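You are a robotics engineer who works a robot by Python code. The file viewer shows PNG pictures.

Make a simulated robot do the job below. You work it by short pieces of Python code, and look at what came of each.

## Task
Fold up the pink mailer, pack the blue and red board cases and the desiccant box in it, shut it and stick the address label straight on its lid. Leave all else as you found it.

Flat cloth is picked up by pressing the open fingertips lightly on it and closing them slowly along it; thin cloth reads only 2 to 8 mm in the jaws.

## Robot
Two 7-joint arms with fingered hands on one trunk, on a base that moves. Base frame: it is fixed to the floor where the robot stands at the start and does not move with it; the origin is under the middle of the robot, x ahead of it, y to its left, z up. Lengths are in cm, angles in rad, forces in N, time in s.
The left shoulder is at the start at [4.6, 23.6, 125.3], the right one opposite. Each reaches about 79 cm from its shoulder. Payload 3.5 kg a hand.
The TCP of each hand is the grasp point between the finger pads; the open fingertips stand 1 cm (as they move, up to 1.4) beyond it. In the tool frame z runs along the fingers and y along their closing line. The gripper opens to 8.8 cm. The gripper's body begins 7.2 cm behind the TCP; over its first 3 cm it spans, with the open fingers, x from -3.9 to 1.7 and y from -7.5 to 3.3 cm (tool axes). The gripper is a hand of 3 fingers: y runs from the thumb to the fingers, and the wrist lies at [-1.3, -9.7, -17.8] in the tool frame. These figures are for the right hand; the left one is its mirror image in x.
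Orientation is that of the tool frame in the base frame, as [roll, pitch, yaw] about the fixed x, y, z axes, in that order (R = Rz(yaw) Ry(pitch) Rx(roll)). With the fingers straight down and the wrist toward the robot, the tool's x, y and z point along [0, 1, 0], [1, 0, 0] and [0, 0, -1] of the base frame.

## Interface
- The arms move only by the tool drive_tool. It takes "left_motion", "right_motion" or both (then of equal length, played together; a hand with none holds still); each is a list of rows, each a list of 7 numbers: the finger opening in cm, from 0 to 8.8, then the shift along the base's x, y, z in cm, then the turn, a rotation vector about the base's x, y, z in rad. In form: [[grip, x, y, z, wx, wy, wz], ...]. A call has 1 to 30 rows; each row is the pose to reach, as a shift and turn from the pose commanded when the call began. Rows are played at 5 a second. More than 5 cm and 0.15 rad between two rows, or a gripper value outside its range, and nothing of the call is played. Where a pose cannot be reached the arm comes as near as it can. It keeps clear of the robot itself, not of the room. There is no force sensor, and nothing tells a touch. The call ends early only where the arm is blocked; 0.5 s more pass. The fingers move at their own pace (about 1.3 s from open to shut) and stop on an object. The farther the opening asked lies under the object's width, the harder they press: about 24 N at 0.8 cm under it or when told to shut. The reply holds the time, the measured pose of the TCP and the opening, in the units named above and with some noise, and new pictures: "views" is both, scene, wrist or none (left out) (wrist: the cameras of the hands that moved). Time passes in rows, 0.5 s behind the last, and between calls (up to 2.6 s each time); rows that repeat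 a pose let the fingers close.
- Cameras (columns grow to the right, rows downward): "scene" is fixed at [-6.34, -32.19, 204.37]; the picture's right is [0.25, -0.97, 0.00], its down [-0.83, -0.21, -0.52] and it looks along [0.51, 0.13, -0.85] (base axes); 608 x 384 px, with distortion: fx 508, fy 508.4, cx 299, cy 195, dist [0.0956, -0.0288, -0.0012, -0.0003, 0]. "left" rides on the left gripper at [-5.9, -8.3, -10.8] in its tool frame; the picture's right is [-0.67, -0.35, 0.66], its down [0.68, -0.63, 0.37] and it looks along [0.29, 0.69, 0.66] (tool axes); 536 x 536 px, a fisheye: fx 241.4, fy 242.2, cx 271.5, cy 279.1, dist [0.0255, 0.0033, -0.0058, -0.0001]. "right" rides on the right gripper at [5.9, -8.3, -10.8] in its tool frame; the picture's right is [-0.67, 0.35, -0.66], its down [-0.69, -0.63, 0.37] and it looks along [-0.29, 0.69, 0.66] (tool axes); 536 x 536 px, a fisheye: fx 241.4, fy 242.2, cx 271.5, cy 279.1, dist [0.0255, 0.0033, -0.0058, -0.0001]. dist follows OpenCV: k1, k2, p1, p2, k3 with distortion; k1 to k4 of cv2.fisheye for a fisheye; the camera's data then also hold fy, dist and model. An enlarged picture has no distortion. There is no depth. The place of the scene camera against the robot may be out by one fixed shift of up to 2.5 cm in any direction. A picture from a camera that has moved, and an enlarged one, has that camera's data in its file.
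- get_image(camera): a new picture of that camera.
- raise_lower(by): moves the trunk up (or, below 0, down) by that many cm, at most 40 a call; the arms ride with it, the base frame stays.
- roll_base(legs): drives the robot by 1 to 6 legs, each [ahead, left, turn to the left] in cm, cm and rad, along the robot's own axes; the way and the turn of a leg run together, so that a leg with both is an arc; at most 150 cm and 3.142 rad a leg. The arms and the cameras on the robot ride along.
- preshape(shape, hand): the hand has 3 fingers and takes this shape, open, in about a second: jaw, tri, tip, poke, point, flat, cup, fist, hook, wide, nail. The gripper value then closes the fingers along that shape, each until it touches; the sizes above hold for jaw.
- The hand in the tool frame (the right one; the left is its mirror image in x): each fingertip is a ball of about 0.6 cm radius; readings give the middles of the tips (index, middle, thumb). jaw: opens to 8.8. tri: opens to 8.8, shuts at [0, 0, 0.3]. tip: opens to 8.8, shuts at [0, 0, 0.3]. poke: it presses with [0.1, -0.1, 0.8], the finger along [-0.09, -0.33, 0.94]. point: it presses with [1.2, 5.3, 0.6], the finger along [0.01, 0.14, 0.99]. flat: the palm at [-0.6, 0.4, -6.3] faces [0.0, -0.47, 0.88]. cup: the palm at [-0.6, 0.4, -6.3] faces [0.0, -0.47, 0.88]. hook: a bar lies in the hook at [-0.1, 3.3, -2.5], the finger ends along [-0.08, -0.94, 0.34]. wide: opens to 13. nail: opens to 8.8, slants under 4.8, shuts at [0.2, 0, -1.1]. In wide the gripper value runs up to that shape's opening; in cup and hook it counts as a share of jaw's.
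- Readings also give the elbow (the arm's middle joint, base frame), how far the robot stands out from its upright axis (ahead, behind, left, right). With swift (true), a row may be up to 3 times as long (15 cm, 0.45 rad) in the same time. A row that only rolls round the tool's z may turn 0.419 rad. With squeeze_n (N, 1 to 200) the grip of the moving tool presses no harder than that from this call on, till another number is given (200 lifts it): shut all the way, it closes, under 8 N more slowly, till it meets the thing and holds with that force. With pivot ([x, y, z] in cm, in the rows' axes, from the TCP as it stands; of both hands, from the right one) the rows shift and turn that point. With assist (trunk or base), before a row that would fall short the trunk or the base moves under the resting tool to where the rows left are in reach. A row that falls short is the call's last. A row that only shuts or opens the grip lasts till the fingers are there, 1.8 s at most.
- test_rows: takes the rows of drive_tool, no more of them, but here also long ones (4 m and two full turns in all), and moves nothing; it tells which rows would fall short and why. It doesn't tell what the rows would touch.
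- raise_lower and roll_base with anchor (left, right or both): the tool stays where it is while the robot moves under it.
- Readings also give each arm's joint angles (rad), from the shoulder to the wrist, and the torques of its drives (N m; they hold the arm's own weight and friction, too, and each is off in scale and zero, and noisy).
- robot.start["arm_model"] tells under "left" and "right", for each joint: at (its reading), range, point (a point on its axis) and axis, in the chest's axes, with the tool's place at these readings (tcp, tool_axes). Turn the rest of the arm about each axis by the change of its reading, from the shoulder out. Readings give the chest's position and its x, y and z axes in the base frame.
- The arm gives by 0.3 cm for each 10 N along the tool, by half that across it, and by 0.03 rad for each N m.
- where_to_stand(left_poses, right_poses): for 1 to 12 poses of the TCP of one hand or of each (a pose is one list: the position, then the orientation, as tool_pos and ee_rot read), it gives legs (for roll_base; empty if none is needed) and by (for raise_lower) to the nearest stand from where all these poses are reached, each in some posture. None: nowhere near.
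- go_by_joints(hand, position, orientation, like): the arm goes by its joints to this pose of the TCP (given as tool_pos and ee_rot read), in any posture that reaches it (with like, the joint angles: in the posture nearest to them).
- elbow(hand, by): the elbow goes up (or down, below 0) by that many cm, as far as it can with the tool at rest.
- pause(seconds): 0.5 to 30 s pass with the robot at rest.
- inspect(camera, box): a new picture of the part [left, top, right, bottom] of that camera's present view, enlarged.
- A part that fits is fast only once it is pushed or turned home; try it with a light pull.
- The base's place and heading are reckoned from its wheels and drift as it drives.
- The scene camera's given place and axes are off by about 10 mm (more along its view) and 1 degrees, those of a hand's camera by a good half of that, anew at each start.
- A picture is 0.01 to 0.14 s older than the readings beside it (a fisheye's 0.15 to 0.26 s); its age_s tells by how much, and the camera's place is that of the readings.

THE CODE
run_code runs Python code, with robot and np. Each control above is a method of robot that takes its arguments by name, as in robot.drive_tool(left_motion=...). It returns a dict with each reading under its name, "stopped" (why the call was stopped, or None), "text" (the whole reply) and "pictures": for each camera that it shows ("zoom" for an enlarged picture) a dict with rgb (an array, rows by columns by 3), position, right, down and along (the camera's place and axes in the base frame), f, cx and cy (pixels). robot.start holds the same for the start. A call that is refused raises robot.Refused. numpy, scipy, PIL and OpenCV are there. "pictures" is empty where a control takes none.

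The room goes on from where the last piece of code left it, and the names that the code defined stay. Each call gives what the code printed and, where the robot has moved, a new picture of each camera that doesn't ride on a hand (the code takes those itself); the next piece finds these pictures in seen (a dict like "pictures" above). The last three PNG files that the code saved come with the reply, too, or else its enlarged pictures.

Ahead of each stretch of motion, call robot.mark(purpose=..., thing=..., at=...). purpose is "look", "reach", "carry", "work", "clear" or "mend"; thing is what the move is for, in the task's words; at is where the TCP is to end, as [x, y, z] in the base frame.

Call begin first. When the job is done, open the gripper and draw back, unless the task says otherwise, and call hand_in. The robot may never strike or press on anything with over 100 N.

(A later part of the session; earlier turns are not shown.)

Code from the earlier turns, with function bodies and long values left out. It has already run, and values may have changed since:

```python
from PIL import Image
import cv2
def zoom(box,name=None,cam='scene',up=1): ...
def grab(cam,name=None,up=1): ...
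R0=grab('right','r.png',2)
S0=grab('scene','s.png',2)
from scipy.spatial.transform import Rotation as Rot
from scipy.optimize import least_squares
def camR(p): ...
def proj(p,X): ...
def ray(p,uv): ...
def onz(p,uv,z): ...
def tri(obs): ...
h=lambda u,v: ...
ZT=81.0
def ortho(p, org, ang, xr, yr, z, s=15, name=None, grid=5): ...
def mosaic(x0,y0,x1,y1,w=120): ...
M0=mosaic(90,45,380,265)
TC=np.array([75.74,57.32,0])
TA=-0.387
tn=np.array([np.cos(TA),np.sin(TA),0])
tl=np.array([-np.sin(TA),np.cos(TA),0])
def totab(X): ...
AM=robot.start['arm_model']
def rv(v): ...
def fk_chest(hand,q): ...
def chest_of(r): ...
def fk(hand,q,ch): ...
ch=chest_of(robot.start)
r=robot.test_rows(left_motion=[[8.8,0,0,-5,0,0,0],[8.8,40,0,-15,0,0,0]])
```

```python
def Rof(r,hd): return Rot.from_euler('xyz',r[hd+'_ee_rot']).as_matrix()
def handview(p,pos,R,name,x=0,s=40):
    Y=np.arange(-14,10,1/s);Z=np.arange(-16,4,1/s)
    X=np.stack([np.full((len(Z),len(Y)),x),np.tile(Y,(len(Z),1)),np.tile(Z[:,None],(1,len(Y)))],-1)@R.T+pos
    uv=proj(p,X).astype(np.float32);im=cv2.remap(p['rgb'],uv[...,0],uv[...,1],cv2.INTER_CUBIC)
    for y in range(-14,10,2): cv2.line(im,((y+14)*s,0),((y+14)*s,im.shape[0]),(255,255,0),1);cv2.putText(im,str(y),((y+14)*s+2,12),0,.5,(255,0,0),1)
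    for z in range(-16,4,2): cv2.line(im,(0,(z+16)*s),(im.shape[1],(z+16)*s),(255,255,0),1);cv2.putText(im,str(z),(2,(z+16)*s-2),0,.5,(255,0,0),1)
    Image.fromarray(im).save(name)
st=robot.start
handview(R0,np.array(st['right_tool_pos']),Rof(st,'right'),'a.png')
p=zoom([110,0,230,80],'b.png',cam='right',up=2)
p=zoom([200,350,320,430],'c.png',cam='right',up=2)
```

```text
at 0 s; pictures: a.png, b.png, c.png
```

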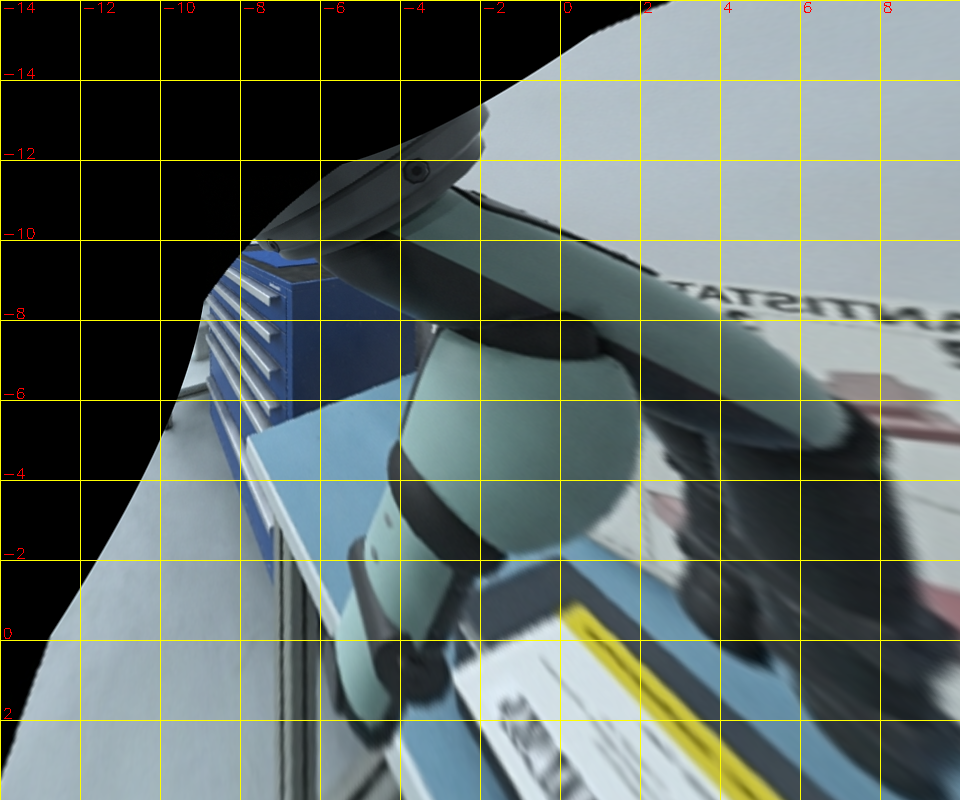

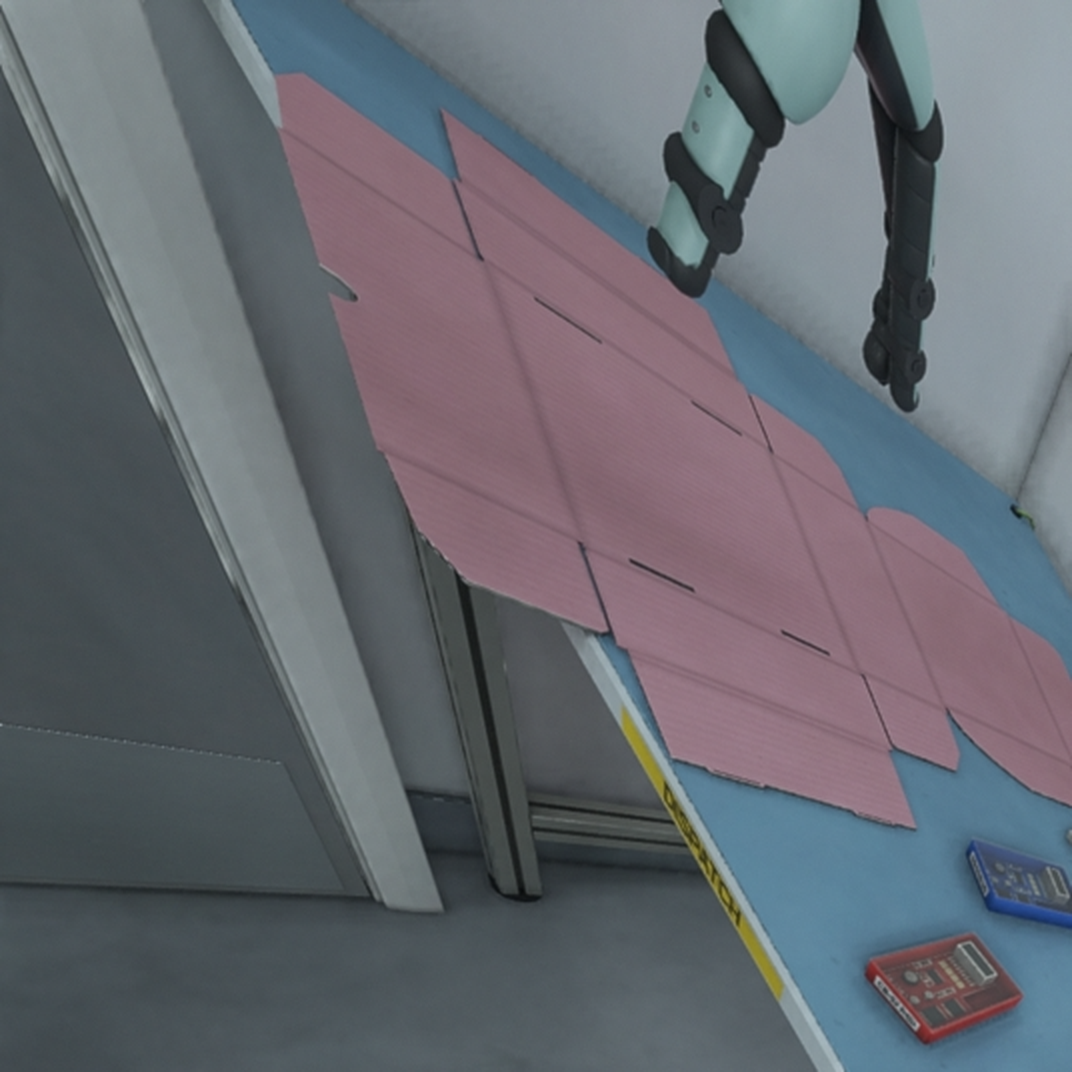

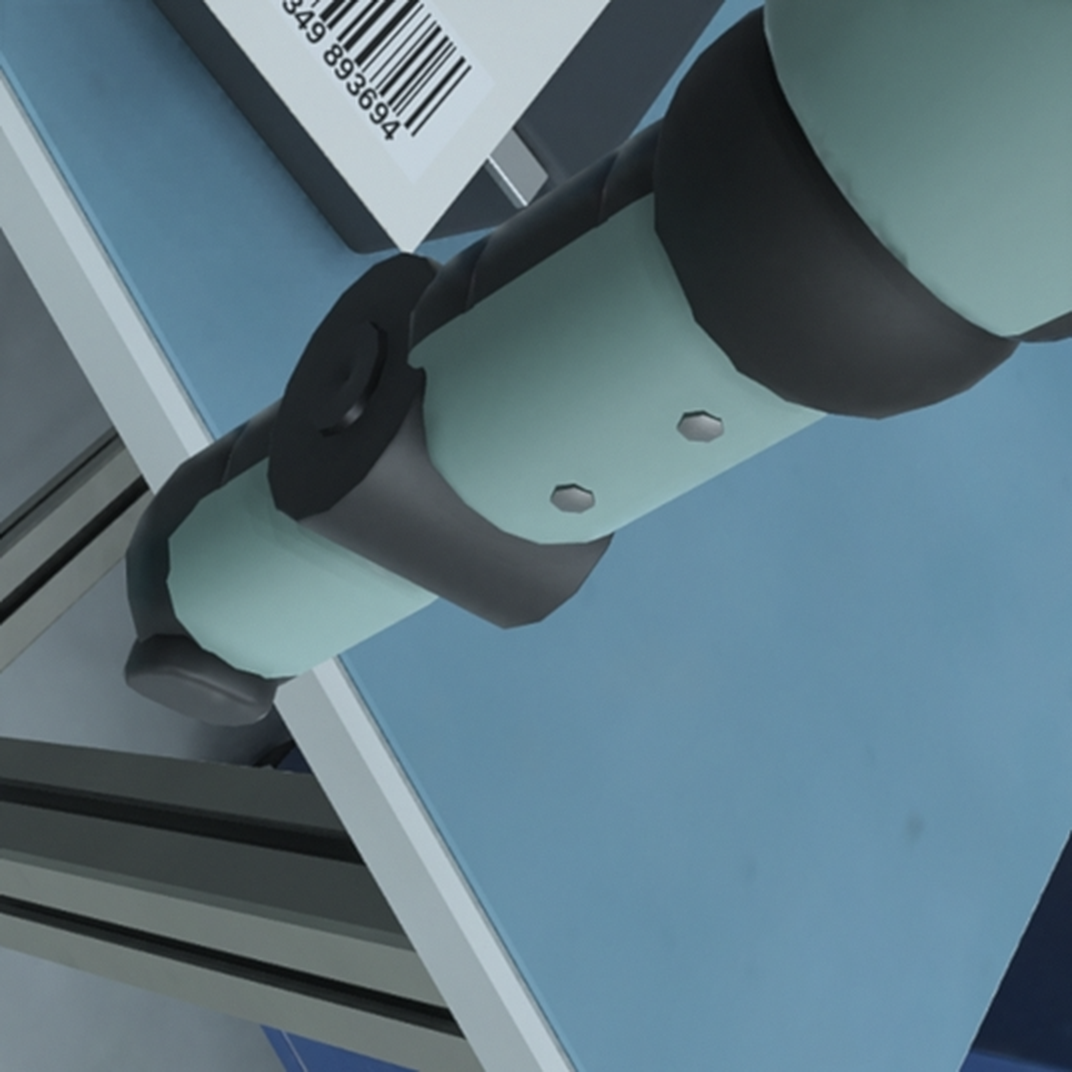

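```python
p=zoom([130,0,290,70],'b.png',cam='right',up=2)
handview(p,np.array(st['left_tool_pos']),Rof(st,'left'),'a.png')
p=zoom([190,230,370,420],'c.png',cam='right',up=2)
```

```text
at 0 s; pictures: b.png, a.png, c.png
```

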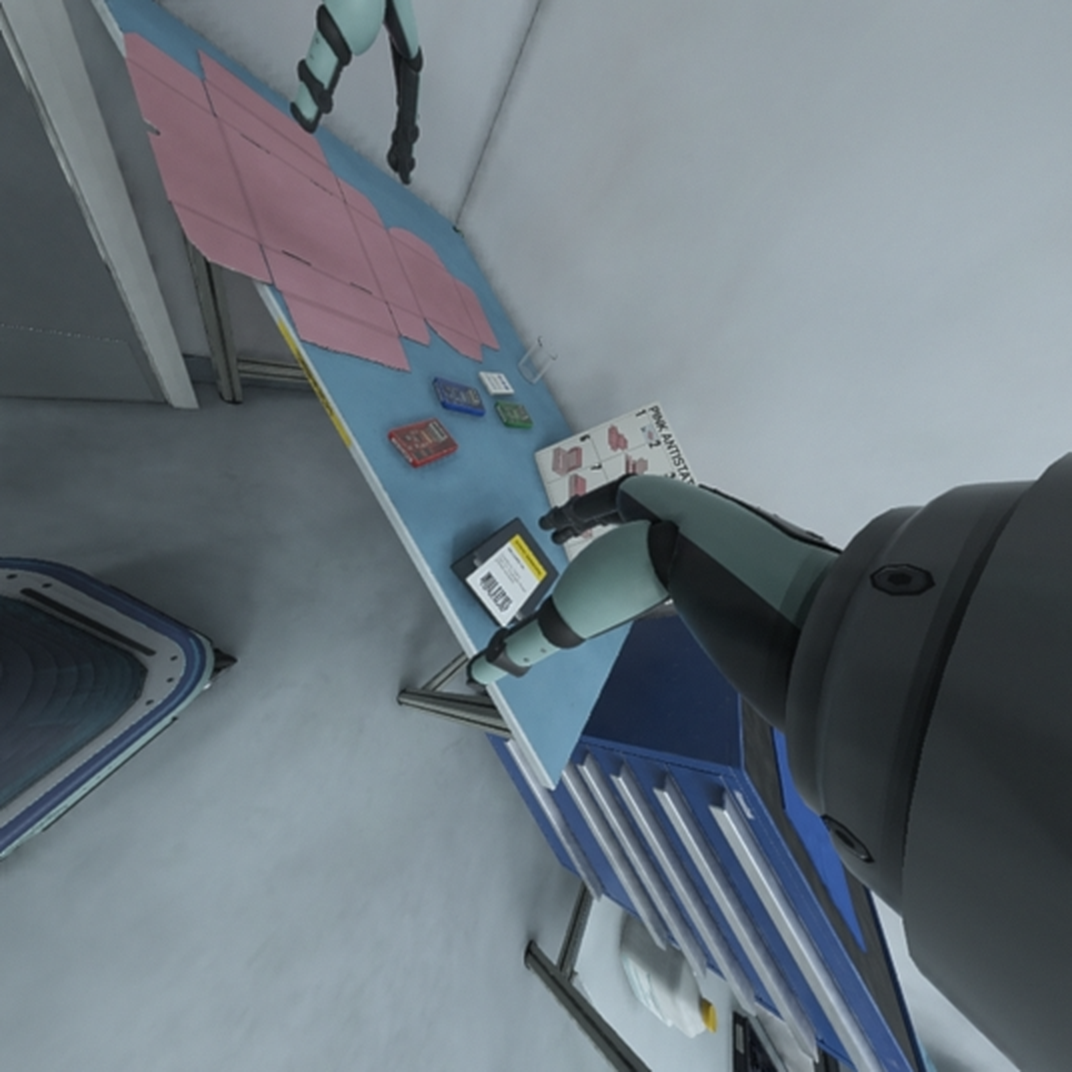

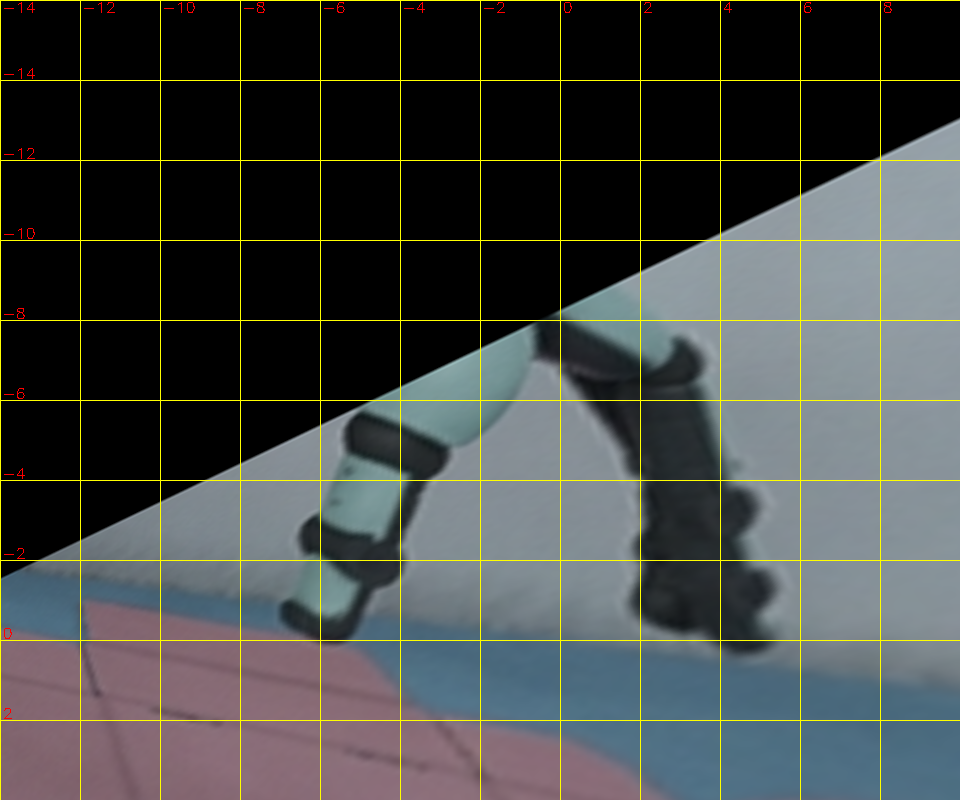

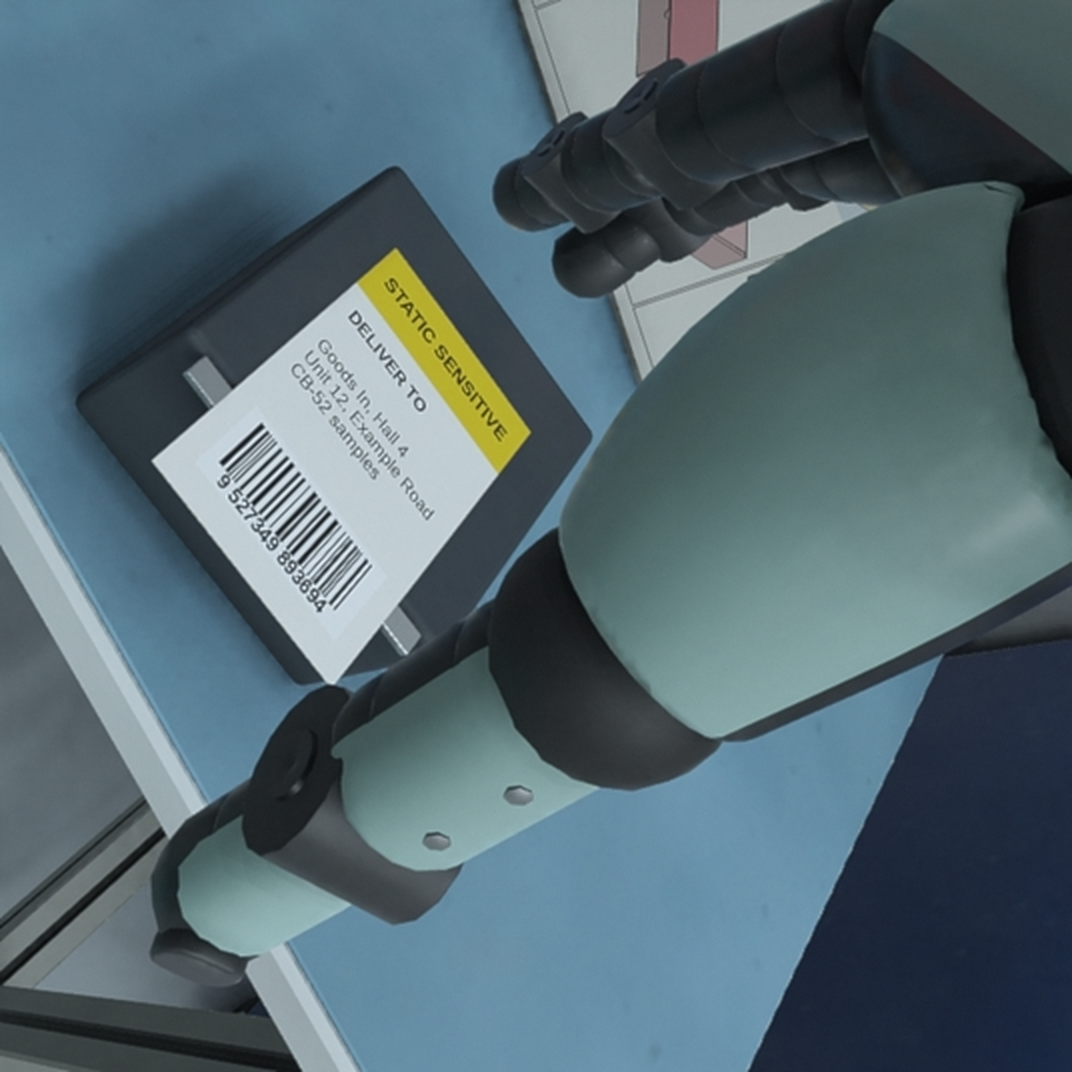

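```python
CAL=[]
def keep(p,cam,r=None):
    p=dict(p);p['cam']=cam;return p
zl=zoom([160,180,390,450],'a.png',cam='left',up=2)
zr=zoom([60,30,260,160],'b.png',cam='right',up=2)
print({k:v for k,v in zl.items() if k!='rgb'});print({k:v for k,v in zr.items() if k!='rgb'})
M1=mosaic(250,50,470,340)
ortho(M1,TC[:2],TA,(-8,62),(-118,-50),ZT+1.5,16,'o.png',5);
```

```text
{'position': array([ 47.52,  -8.08, 113.02]), 'right': array([-0.35, -0.67, -0.66]), 'down': array([-0.63,  0.69, -0.36]), 'along': array([ 0.69,  0.29, -0.66]), 'f': 384.5, 'cx': 259.2, 'cy': 180.3, 'age_s': 0.204}
{'position': array([ 24.08, -29.52, 114.91]), 'right': array([ 0.35, -0.67,  0.65]), 'down': array([-0.63, -0.69, -0.36]), 'along': array([ 0.69, -0.28, -0.67]), 'f': 256.1, 'cx': 549.0, 'cy': 549.0, 'age_s': 0.225}
at 0 s; pictures: a.png, b.png, o.png
```

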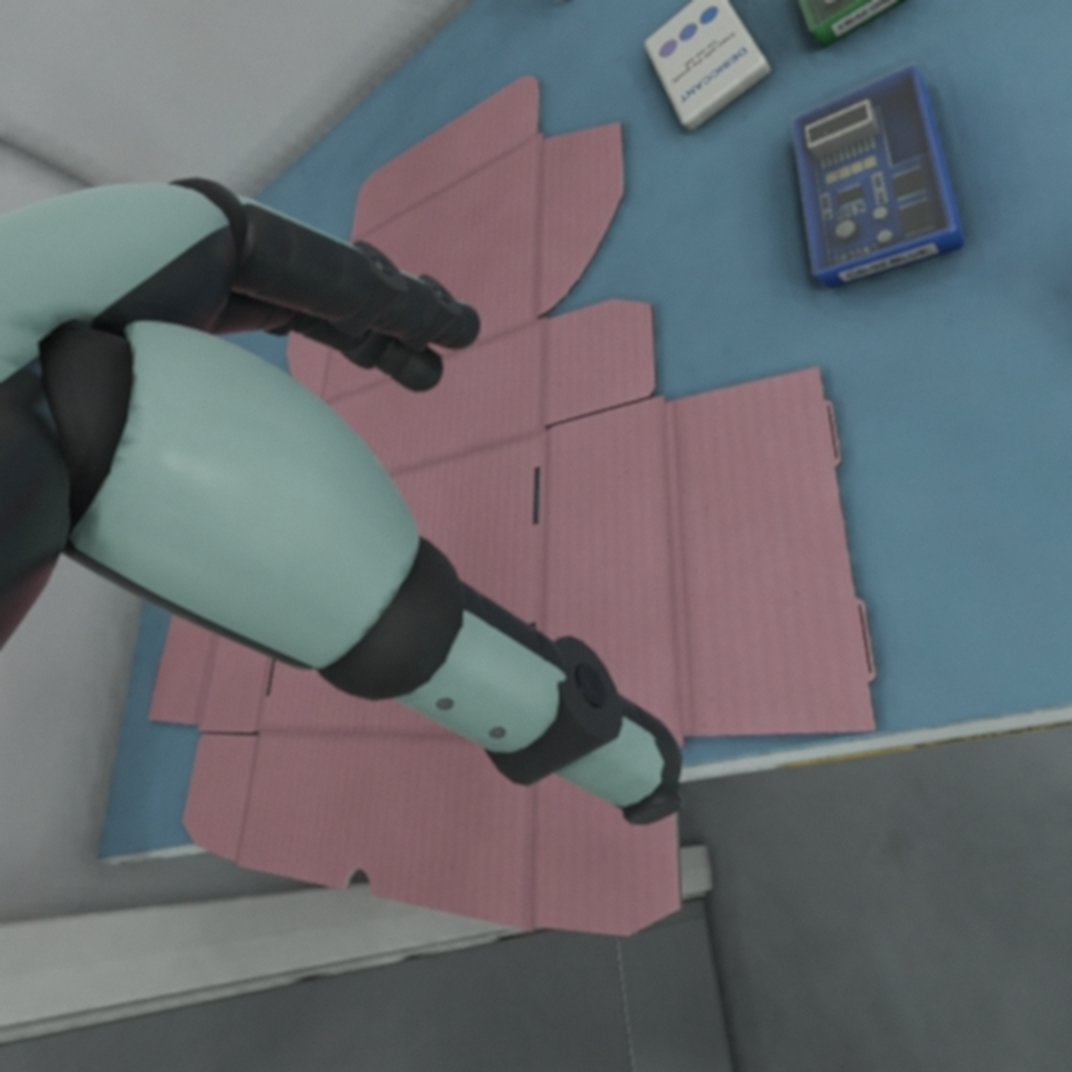

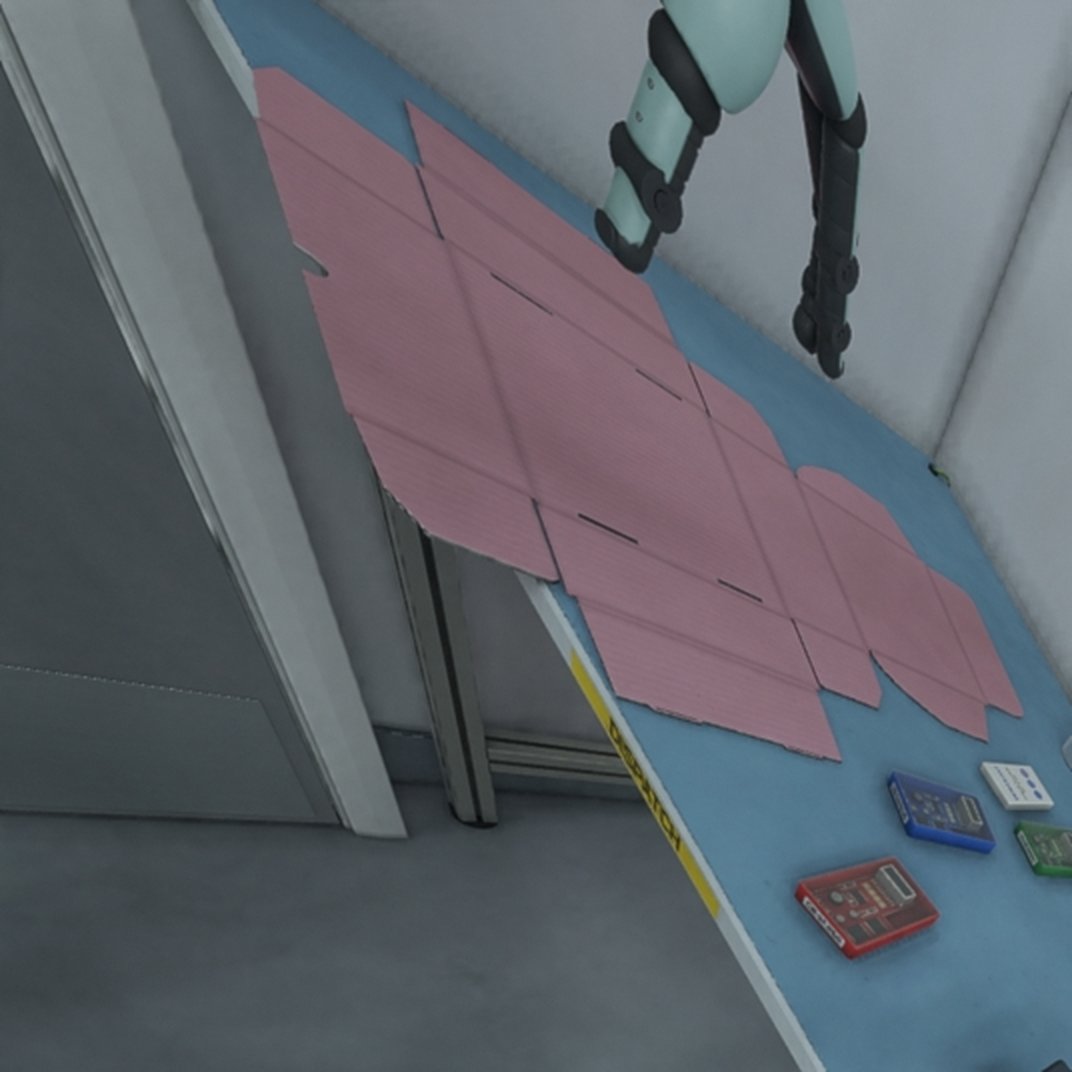

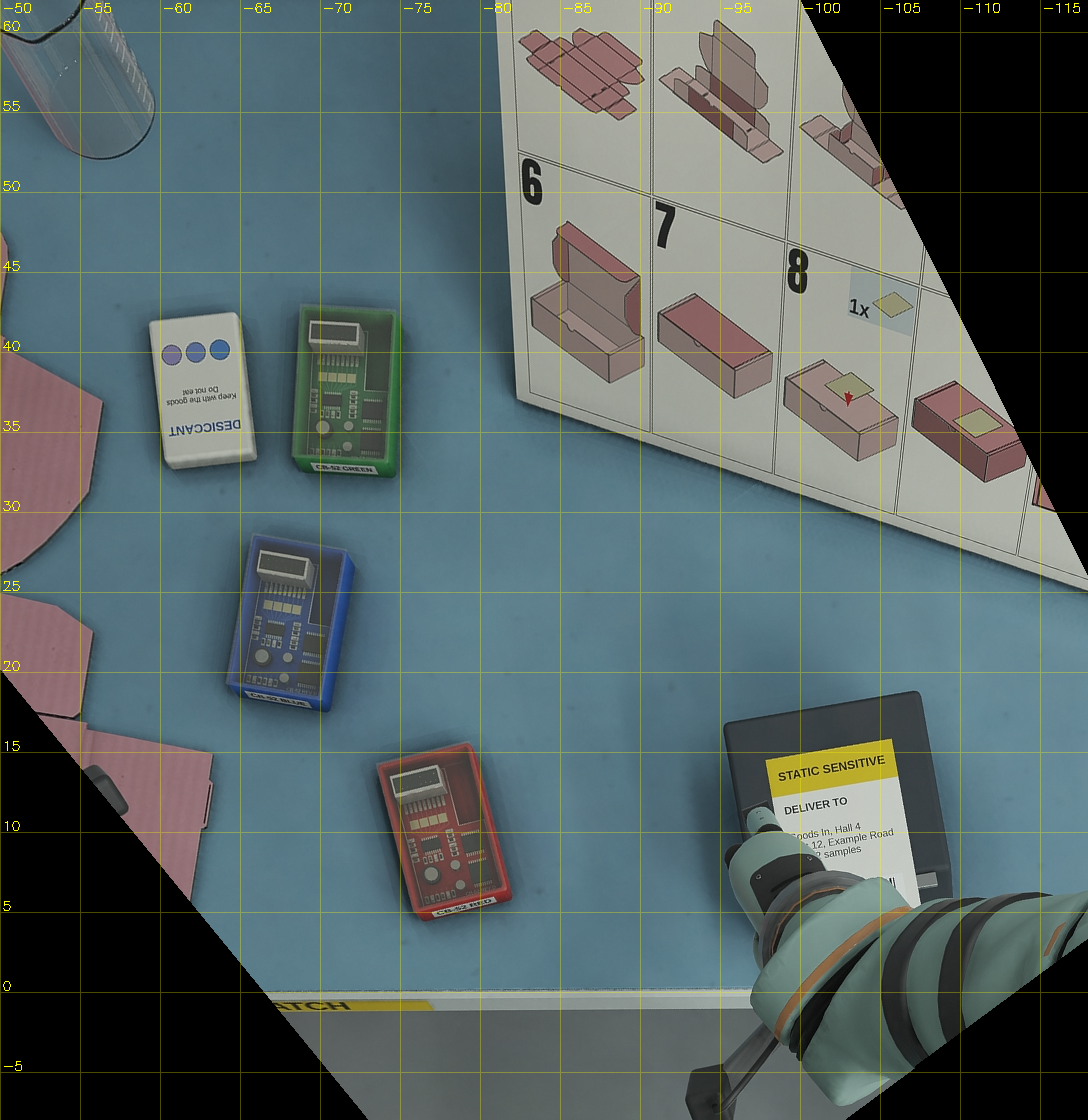

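```python
def Rz(t): return rv([0,0,t])
def Rx(t): return rv([t,0,0])
def Ry(t): return rv([0,t,0])
D=np.radians
STD=np.array([[0,1,0],[1,0,0],[0,0,-1.]]).T
def zy(z,y):
    z=np.array(z,float);z/=np.linalg.norm(z);y=np.array(y,float);y=y-z*(y@z);y/=np.linalg.norm(y)
    return np.array([np.cross(y,z),y,z]).T
def ik(hand,p,R,ch,q0,it=60,null=None):
    q=np.array(q0,float);lim=np.array(AM[hand]['range'])
    for k in range(it):
        pp,RR,P,A=fk(hand,q,ch)
        e=np.r_[(p-pp),20*Rot.from_matrix(R@RR.T).as_rotvec()]
        J=np.r_[np.cross(A,pp-P).T,20*A.T]
        if np.linalg.norm(e)<.02 and (null is None or k>15): break
        n=np.linalg.norm(e)
        if n>8: e*=8/n
        Ji=J.T@np.linalg.inv(J@J.T+1.0*np.eye(6))
        dq=Ji@e
        if null is not None and k<it-10: dq+=(np.eye(7)-np.linalg.pinv(J)@J)@null(q,P,A)
        q=np.clip(q+dq,lim[:,0],lim[:,1])
    pp,RR,P,A=fk(hand,q,ch)
    return q,np.linalg.norm(p-pp),np.linalg.norm(Rot.from_matrix(R@RR.T).as_rotvec()),P
def quick(hand,p,R,ch):
    # wrist distance and wrist bend against the elbow's swivel
    sg=1 if hand=='right' else -1
    W=p+R@np.array([-1.3*sg,-9.7,-17.8]);S=ch[0]+ch[1]@np.array([4.5,-23.8*sg,1.2]);ax=R@np.array([0,.6,.8])
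    d=np.linalg.norm(W-S);out=[]
    if d>58.5: return d,out
    u=(W-S)/d;x=(30.2**2-28.7**2+d*d)/(2*d);r=np.sqrt(30.2**2-x*x)
    dn=np.array([0,0,-1.]);dn-=u*(dn@u);dn/=np.linalg.norm(dn);sd=np.cross(u,dn)*-sg*-1
    if sd@(ch[1][:,1])*sg>0: sd=-sd
    for sw in (10,40,70):
        E=S+u*x+r*(dn*np.cos(D(sw))+sd*np.sin(D(sw)))
        out.append((int(np.degrees(np.arccos((W-E)@ax/28.7))),E.round().astype(int).tolist()))
    return d,out
bc=np.array([5.3,-37.5,0])
keys=[('left','pinch',np.array([-1.5,-30.5,2]),Ry(D(-50))@STD),
('left','wall up',bc+[-8.2,3,5.5],STD),('left','lift',bc+[-12,3,17],Ry(D(-30))@STD),
('left','hold',bc+[0,2,1],Rz(D(-35))@STD),
('right','wing0',bc+[23,-15,5.5],zy([.6,.75,-.2],[0,0,-1])),
('right','wing1',bc+[2,-15,15],zy([0,1,-.2],[1,0,-.3])),
('right','bear',bc+[9,-18,4],zy([0,.7,-.7],[1,0,0])),
('right','flap0',bc+[-6.5,-24,-1.5],Rz(D(20))@Ry(D(-50))@STD),
('right','flap1',bc+[-4,-12,14],Rz(D(45))@Ry(D(-40))@STD),
('right','roll',bc+[0,-12,3],Rz(D(90))@STD),
('left','bear',bc+[9,18-12,4],zy([0,-.7,-.7],[1,0,0])),
('left','roll',bc+[0,12-12,3],Rz(D(-90))@STD),
('right','desi',np.array([38,-62.5,1.2]),Rz(D(90))@STD),
('right','label',np.array([3,-104,5]),Ry(D(-70))@STD)]
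for stand in [(-33,-55,0.05,-6),(-30,-56,0.1,-8)]:
    print(stand)
    c=(np.array([stand[0]-1,stand[1],123.9-81+stand[3]]),Rz(stand[2])@Ry(.0556))
    for hd,nm,p,R in keys:
        d,o=quick(hd,p,R,c);print('  ',hd,nm,round(d),o)
```

```text
(-33, -55, 0.05, -6)
   left pinch 33 [(12, [-49, -30, 14]), (28, [-46, -18, 15]), (53, [-38, -9, 18])]
   left wall up 23 [(85, [-36, -26, 9]), (84, [-31, -13, 13]), (79, [-23, -6, 22])]
   left lift 12 [(58, [-46, -21, 14]), (74, [-37, -10, 17]), (91, [-25, -5, 24])]
   left hold 35 [(79, [-28, -27, 8]), (66, [-26, -15, 12]), (50, [-21, -8, 21])]
   right wing0 52 [(60, [-9, -75, 15]), (51, [-6, -81, 18]), (39, [-2, -84, 24])]
   right wing1 33 [(49, [-25, -82, 8]), (33, [-19, -92, 12]), (25, [-11, -97, 21])]
   right bear 41 [(52, [-21, -80, 9]), (40, [-16, -89, 13]), (30, [-9, -94, 20])]
   right flap0 38 [(36, [-35, -92, 12]), (60, [-25, -96, 13]), (83, [-13, -94, 16])]
   right flap1 28 [(41, [-27, -84, 8]), (45, [-17, -91, 13]), (54, [-7, -92, 22])]
   right roll 43 [(86, [-15, -75, 11]), (71, [-9, -83, 15]), (52, [-3, -86, 23])]
   left bear 44 [(71, [-23, -24, 9]), (52, [-24, -15, 13]), (32, [-22, -8, 20])]
   left roll 41 [(105, [-20, -26, 10]), (86, [-19, -16, 14]), (65, [-16, -10, 22])]
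   right desi 70 []
   right label 46 [(66, [-31, -81, 8]), (53, [-37, -87, 10]), (50, [-40, -95, 15])]
(-30, -56, 0.1, -8)
   left pinch 31 [(15, [-49, -34, 13]), (21, [-48, -21, 15]), (46, [-40, -11, 17])]
   left wall up 21 [(89, [-35, -27, 7]), (87, [-30, -14, 12]), (81, [-23, -6, 21])]
   left lift 10 [(59, [-46, -22, 13]), (74, [-37, -10, 16]), (91, [-25, -5, 23])]
   left hold 32 [(84, [-28, -27, 6]), (69, [-26, -16, 11]), (52, [-21, -8, 19])]
   right wing0 48 [(67, [-7, -76, 11]), (57, [-3, -83, 15]), (43, [1, -87, 21])]
   right wing1 29 [(51, [-23, -84, 6]), (38, [-15, -93, 11]), (34, [-7, -98, 20])]
   right bear 37 [(55, [-19, -82, 6]), (45, [-13, -91, 10]), (37, [-6, -96, 19])]
   right flap0 35 [(53, [-27, -96, 11]), (78, [-15, -96, 12]), (101, [-5, -91, 15])]
   right flap1 25 [(47, [-23, -85, 6]), (55, [-11, -91, 11]), (67, [-1, -91, 20])]
   right roll 40 [(89, [-13, -76, 8]), (73, [-6, -84, 12]), (53, [1, -87, 21])]
   left bear 41 [(75, [-22, -25, 7]), (56, [-24, -15, 11]), (34, [-22, -8, 19])]
   left roll 39 [(110, [-19, -27, 8]), (89, [-18, -16, 12]), (67, [-15, -9, 21])]
   right desi 66 []
   right label 43 [(71, [-28, -79, 6]), (55, [-36, -85, 9]), (50, [-40, -93, 14])]
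at 0 s; pictures: none, as the robot has not moved
```

```python
keys[2]=('left','lift',bc+[-10,3,16],Rz(D(-15))@Ry(D(-25))@STD)
for stand in [(-39,-58,0.3,0),(-37,-56,0.25,0)]:
    print(stand)
    c=(np.array([stand[0]-1,stand[1],123.9-81+stand[3]]),Rz(stand[2])@Ry(.0556))
    for hd,nm,p,R in keys:
        d,o=quick(hd,p,R,c);print('  ',hd,nm,round(d),o)
```

```text
(-39, -58, 0.3, 0)
   left pinch 44 [(14, [-49, -32, 14]), (23, [-47, -22, 16]), (43, [-41, -15, 21])]
   left wall up 36 [(72, [-40, -30, 14]), (68, [-37, -19, 18]), (61, [-32, -12, 26])]
   left lift 28 [(59, [-45, -30, 14]), (48, [-45, -17, 19]), (41, [-40, -8, 28])]
   left hold 48 [(65, [-31, -29, 17]), (53, [-30, -21, 20]), (39, [-26, -16, 26])]
   right wing0 55 [(49, [-9, -75, 22]), (41, [-6, -79, 24]), (31, [-3, -81, 28])]
   right wing1 37 [(39, [-27, -83, 14]), (23, [-20, -92, 18]), (19, [-12, -96, 25])]
   right bear 45 [(41, [-22, -81, 15]), (30, [-16, -88, 18]), (21, [-10, -92, 24])]
   right flap0 43 [(41, [-34, -90, 16]), (61, [-24, -94, 17]), (82, [-15, -92, 20])]
   right flap1 32 [(28, [-29, -85, 14]), (36, [-18, -91, 18]), (50, [-8, -92, 26])]
   right roll 47 [(76, [-16, -76, 16]), (62, [-10, -82, 20]), (45, [-5, -85, 27])]
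   left bear 57 [(56, [-22, -26, 24]), (49, [-22, -22, 25]), (42, [-22, -20, 27])]
   left roll 55 [(89, [-22, -29, 22]), (79, [-22, -24, 24]), (68, [-20, -21, 29])]
   right desi 73 []
   right label 51 [(71, [-30, -83, 14]), (61, [-35, -88, 16]), (59, [-37, -95, 19])]
(-37, -56, 0.25, 0)
   left pinch 42 [(15, [-49, -30, 15]), (28, [-46, -19, 17]), (50, [-39, -12, 21])]
   left wall up 34 [(72, [-39, -28, 14]), (70, [-35, -17, 18]), (65, [-29, -10, 26])]
   left lift 25 [(57, [-45, -28, 14]), (48, [-44, -15, 19]), (45, [-38, -6, 28])]
   left hold 45 [(66, [-30, -28, 15]), (54, [-29, -19, 19]), (39, [-25, -13, 25])]
   right wing0 54 [(51, [-9, -74, 20]), (43, [-6, -79, 23]), (32, [-3, -82, 27])]
   right wing1 36 [(40, [-28, -82, 14]), (23, [-21, -92, 18]), (18, [-12, -96, 25])]
   right bear 44 [(42, [-22, -80, 14]), (30, [-17, -88, 18]), (21, [-10, -92, 24])]
   right flap0 43 [(41, [-34, -90, 17]), (61, [-25, -93, 18]), (82, [-15, -91, 20])]
   right flap1 31 [(27, [-29, -85, 15]), (35, [-19, -91, 18]), (50, [-8, -92, 26])]
   right roll 45 [(78, [-16, -76, 16]), (63, [-10, -82, 19]), (45, [-4, -85, 26])]
   left bear 54 [(58, [-23, -25, 20]), (46, [-23, -19, 22]), (34, [-22, -15, 26])]
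   left roll 52 [(92, [-22, -28, 19]), (79, [-21, -21, 22]), (65, [-19, -17, 28])]
   right desi 72 []
   right label 51 [(74, [-29, -82, 14]), (64, [-34, -87, 16]), (61, [-36, -93, 19])]
at 0 s; pictures: none, as the robot has not moved
```

```python
def rowto(p0,R0,p,R,g): return [float(g)]+[float(v) for v in (np.asarray(p)-p0)]+[float(v) for v in Rot.from_matrix(R@R0.T).as_rotvec()]
def asif(stand,p,R):
    Q=Rz(-stand[2]);return Q@(np.asarray(p)-[stand[0],stand[1],0])+[0,0,ZT],Q@R
stand=(-38.5,-57,0.27)
pr0,Rr0=np.array(st['right_tool_pos']),Rof(st,'right');pl0,Rl0=np.array(st['left_tool_pos']),Rof(st,'left')
Lh=asif(stand,bc+[0,2,1],Rz(D(-30))@STD)
tests={'flap palm-up35':(bc+[-6.5,-24,3],Rz(D(35))@zy([1,0,0],[0,0,-1])),
'flap palm-up15':(bc+[-6.5,-24,3],Rz(D(15))@zy([1,0,0],[0,0,-1])),
'flap side':(bc+[-6.5,-22,-2],Rz(D(40))@zy([1,0,-.35],[0,-1,0])),
'flap down20':(bc+[-6.5,-24,-2],Rz(D(20))@Ry(D(-55))@STD),
'flap down45':(bc+[-6.5,-24,-2],Rz(D(45))@Ry(D(-60))@STD)}
for k in keys[4:10]: tests[k[1]]=k[2:]
for nm,(p,R) in tests.items():
    P,RR=asif(stand,p,R)
    mid=rowto(pr0,Rr0,[42,-25,100],STD,4)
    r=robot.test_rows(left_motion=[rowto(pl0,Rl0,*Lh,0)]*2,right_motion=[mid,rowto(pr0,Rr0,P,RR,4)])
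    print(nm,P,[ (k,v) for k,v in r.items() if 'short' in k or 'reach' in k])
print(r['text'])
```

```text
flap palm-up35 [ 34.75 -14.29  84.  ] [('right hand would fall short', 'row 2 (row 2: joint 1, 2 at its end (1 is at the shoulder); short by 16.5 cm and 2.321 rad; another posture of the arm reaches the last pose; with assist the robot looks for a place from which the rows are in reach)')]
flap palm-up15 [ 34.75 -14.29  84.  ] [('right hand would fall short', 'row 2 (row 2: joint 1, 2 at its end (1 is at the shoulder); short by 19.4 cm and 2.95 rad; another posture of the arm reaches the last pose; with assist the robot looks for a place from which the rows are in reach)')]
flap side [ 35.28 -12.36  79.  ] [('right hand would fall short', 'row 2 (row 2: joint 1, 2 at its end (1 is at the shoulder); short by 23.1 cm and 1.466 rad; another posture of the arm reaches the last pose; with assist the robot looks for a place from which the rows are in reach)')]
flap down20 [ 34.75 -14.29  79.  ] [('right hand would fall short', 'row 2 (row 2: joint 1, 2 at its end (1 is at the shoulder); short by 22.7 cm and 0.873 rad; another posture of the arm reaches the last pose; with assist the robot looks for a place from which the rows are in reach)')]
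flap down45 [ 34.75 -14.29  79.  ] [('right hand would fall short', 'row 2 (row 2: joint 1, 2 at its end (1 is at the shoulder); short by 22.3 cm and 1.047 rad; another posture of the arm reaches the last pose; with assist the robot looks for a place from which the rows are in reach)')]
wing0 [ 65.58 -13.48  86.5 ] [('right hand would fall short', 'row 2 (row 2: joint 1, 2 at its end (1 is at the shoulder); short by 27.4 cm and 2.443 rad; another posture of the arm reaches the last pose; with assist the robot looks for a place from which the rows are in reach)')]
wing1 [45.34 -7.88 96.  ] [('right hand would fall short', 'row 2 (row 2: joint 1, 2 at its end (1 is at the shoulder); short by 13.3 cm and 1.082 rad; another posture of the arm reaches the last pose; with assist the robot looks for a place from which the rows are in reach)')]
bear [ 51.29 -12.64  85.  ] [('right hand would fall short', 'row 2 (row 2: joint 1, 2 at its end (1 is at the shoulder); short by 19.4 cm and 0.75 rad; another posture of the arm reaches the last pose; with assist the robot looks for a place from which the rows are in reach)')]
flap0 [ 34.75 -14.29  79.5 ] [('right hand would fall short', 'row 2 (row 2: joint 1, 2 at its end (1 is at the shoulder); short by 22.3 cm and 0.803 rad; another posture of the arm reaches the last pose; with assist the robot looks for a place from which the rows are in reach)')]
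flap1 [40.36 -3.39 95.  ] [('right hand would fall short', 'row 2 (row 2: joint 1, 2 at its end (1 is at the shoulder); short by 19.4 cm and 0.75 rad; another posture of the arm reaches the last pose; with assist the robot looks for a place from which the rows are in reach)')]
roll [44.21 -4.45 84.  ] [('right hand would fall short', 'row 2 (row 2: joint 1, 2 at its end (1 is at the shoulder); short by 23.9 cm and 1.169 rad; another posture of the arm reaches the last pose; with assist the robot looks for a place from which the rows are in reach)')]
right hand would fall short: row 2 (row 2: joint 1, 2 at its end (1 is at the shoulder); short by 23.9 cm and 1.169 rad; another posture of the arm reaches the last pose; with assist the robot looks for a place from which the rows are in reach)
left fingertips at the last pose, as now bent (base frame): [[50.9, 5.3, 81.9], [51.9, 6.2, 81.8], [44.3, 12.7, 82.0]]
right fingertips at the last pose, as now bent (base frame): [[44.9, 0.5, 83.9], [46.3, 0.2, 83.8], [42.8, -9.1, 84.0]]
at 0 s; pictures: scene
```

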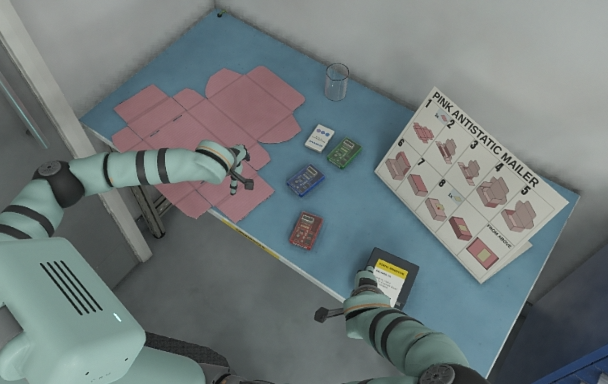

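```python
def swivel(hand,P,ch):
    sg=1 if hand=='right' else -1
    S=P[1];W=P[5];u=(W-S)/np.linalg.norm(W-S)
    dn=np.array([0,0,-1.])-.3*ch[1][:,0];dn-=u*(dn@u);dn/=np.linalg.norm(dn);sd=np.cross(u,dn)*-sg
    if sd@ch[1][:,1]*sg>0: sd=-sd
    e=P[3]-S;return np.arctan2(e@sd,e@dn)
def iksw(hand,p,R,ch,sw,br,seed=None):
    best=None;lim=np.array(AM[hand]['range'])
    def res(q):
        pp,RR,P,A=fk(hand,q,ch)
        return np.r_[p-pp,20*Rot.from_matrix(R@RR.T).as_rotvec(),5*(swivel(hand,P,ch)-sw)]
    seeds=[seed] if seed is not None else [[.5,.5,-.5,1.5,a,br*1.0,b] for a in(-1.5,1.5) for b in(-1.5,1.5)]
    for q0 in seeds:
        s=least_squares(res,q0,max_nfev=40)
        q=(s.x+np.pi)%(2*np.pi)-np.pi
        if s.cost<1e-3 and q[5]*br>0 and q[3]>0 and abs(q[2])<2.6: return q
        if best is None or s.cost<best[0]: best=(s.cost,q)
    return best[1] if best[0]<.05 else None
allk=[(k[0],k[1],k[2],k[3]) for k in keys]+[('right',n,p,R) for n,(p,R) in list(tests.items())[:5]]+[('right','std',bc+[0,-2,1],Rz(D(30))@STD)]
for hd,nm,p,R in allk:
    P,RR=asif(stand,p,R)
    print(hd,nm.ljust(14),*[str(iksw(hd,P,RR,ch,D(45),br)) for br in(-1,1)])
```

```text
left pinch          [-0.04  0.54 -0.67  1.73 -1.53 -0.51  2.22] [-0.04  0.54 -0.67  1.73  1.35  0.51 -1.18]
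left wall up        [ 0.3   0.53 -0.65  2.06  0.69 -1.59  1.1 ] [ 0.3   0.53 -0.65  2.06  2.89  1.59 -2.99]
left lift           [ 0.09  0.68 -0.45  2.39  0.61 -1.13  0.7 ] [ 0.08  0.68 -0.45  2.39  3.14  1.13 -3.06]
left hold           [ 0.51  0.44 -0.6   1.52  1.1  -1.2   0.07] [ 0.51  0.44 -0.6   1.52 -2.7   1.2   2.56]
right wing0          [ 0.76  0.38 -0.53  1.    1.12 -0.93  3.07] [ 0.76  0.38 -0.53  1.   -2.51  0.93 -0.56]
right wing1          [ 0.17  0.6  -0.53  2.    0.57 -0.59  2.  ] [ 0.17  0.6  -0.53  2.   -2.87  0.59 -1.45]
right bear           [ 0.32  0.53 -0.53  1.64  0.64 -0.72  1.38] [ 0.32  0.53 -0.53  1.64 -2.88  0.72 -2.13]
right flap0          [-0.1   0.54 -0.96  1.72 -1.34 -1.06  2.3 ] [-0.1   0.54 -0.96  1.72  1.23  1.06 -1.41]
right flap1          [ 0.19  0.54 -0.81  2.19 -0.15 -0.84  1.06] [ 0.19  0.54 -0.81  2.19  2.56  0.84 -2.52]
right roll           [ 0.56  0.39 -0.63  1.55  1.36 -1.38 -0.22] [ 0.56  0.39 -0.63  1.55 -2.56  1.38  2.14]
left bear           [ 0.73  0.42 -0.5   0.9   1.82 -0.93  0.09] [ 0.73  0.42 -0.5   0.91 -1.81  0.93  2.74]
left roll           [ 0.77  0.34 -0.57  1.12  1.8  -1.7  -0.83] [ 0.77  0.34 -0.57  1.12 -2.38  1.7   1.27]
right desi           None None
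right label          [-0.46  0.46  0.3   1.31 -2.58 -1.06 -2.5 ] [-0.46  0.46  0.3   1.31 -0.01  1.06  0.08]
right flap palm-up35 [-0.13  0.65 -0.8   2.11 -0.13 -0.89 -2.05] [-0.13  0.65 -0.8   2.11  2.54  0.89  0.63]
right flap palm-up15 [ 0.04  0.57 -1.05  2.06 -0.21 -1.44 -1.41] [ 0.04  0.57 -1.05  2.06  2.11  1.44  0.9 ]
right flap side      [ 0.07  0.44 -1.16  1.65 -0.71 -1.58 -2.61] [ 0.07  0.44 -1.16  1.65  1.5   1.58 -0.4 ]
right flap down20    [-0.09  0.5  -0.97  1.61 -1.48 -1.13  2.47] [-0.09  0.5  -0.97  1.61  1.05  1.13 -1.29]
right flap down45    [-0.18  0.5  -0.65  1.5  -2.58 -0.78 -3.  ] [-0.18  0.5  -0.65  1.5   0.16  0.78 -0.27]
right std            [ 0.66  0.09 -0.88  1.38  0.46 -1.43  1.25] [ 0.66  0.09 -0.88  1.38  2.78  1.43 -2.71]
at 0 s; pictures: none, as the robot has not moved
```

```python
CAL0=dict(zl=zl,zr=zr,st=st,M0=M0)
def show(r,keys=('time_s','stopped')):
    print('t',r.get('time_s'),'stopped',r['stopped'])
    for hd in('left','right'):
        if hd+'_tool_pos' in r: print(' ',hd,r[hd+'_tool_pos'],r[hd+'_ee_rot'],'open',r[hd+'_opening'],'q',r[hd+'_joint angles'],'elb',r[hd+'_elbow'])
robot.mark(purpose='reach',thing='pink mailer',at=[74,11,102])
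r=robot.roll_base(legs=[[17.5,20.1,-0.11]])
print(r['text']);cur=r
```

```text
time_s: 2.4
left_tool_pos: [74.34, 10.8, 102.16]
left_ee_rot: [-3.137, 0.0, 1.464]
left_opening: 8.74
left_shape: jaw
left_fingertips: [[-0.45, 4.89, 0.18], [0.97, 5.01, 0.35], [-0.01, -5.01, 0.05]]
left_joint angles: [1.377, 0.4, -1.154, 1.414, 1.258, -1.703, 1.796]
left_joint torques: [16.4, 2.47, 5.19, 1.43, -0.27, -0.13, 0.07]
left_elbow: [55.5, 40.37, 119.37]
right_tool_pos: [47.28, -19.58, 104.17]
right_ee_rot: [-3.134, -0.001, 1.463]
right_opening: 8.76
right_shape: jaw
right_fingertips: [[0.51, 4.85, 0.26], [-0.9, 5.03, 0.26], [0.04, -4.97, 0.12]]
right_joint angles: [-0.051, 2.379, -0.401, 2.513, 0.634, -0.471, 1.95]
right_joint torques: [3.51, 9.37, 3.05, -0.38, -0.1, -0.06, -0.14]
right_elbow: [20.92, -27.09, 144.64]
trunk travel left (down, up): [-31.5, 14.0]
robot x, y, heading: [18.82, 19.26, -0.108]
stands out: [62.5, 26.5, 32.0, 53.3]
chest position: [17.89, 19.09, 123.86]
chest axes: [[0.9924, -0.1094, -0.0568], [0.1096, 0.994, -0.0001], [0.0565, -0.0061, 0.9984]]
at 2 s; pictures: scene
```

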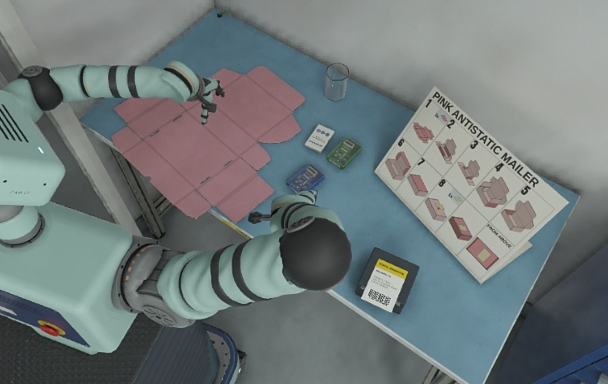

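```python
M2=mosaic(100,55,320,235)
ortho(M2,(70,22),-0.54,(-14,45),(-30,34),ZT+.2,18,'o.png',0);
L1=grab('left','l.png',2);R1=grab('right','r.png',2)
```

```text
at 2 s; pictures: o.png, l.png, r.png
```

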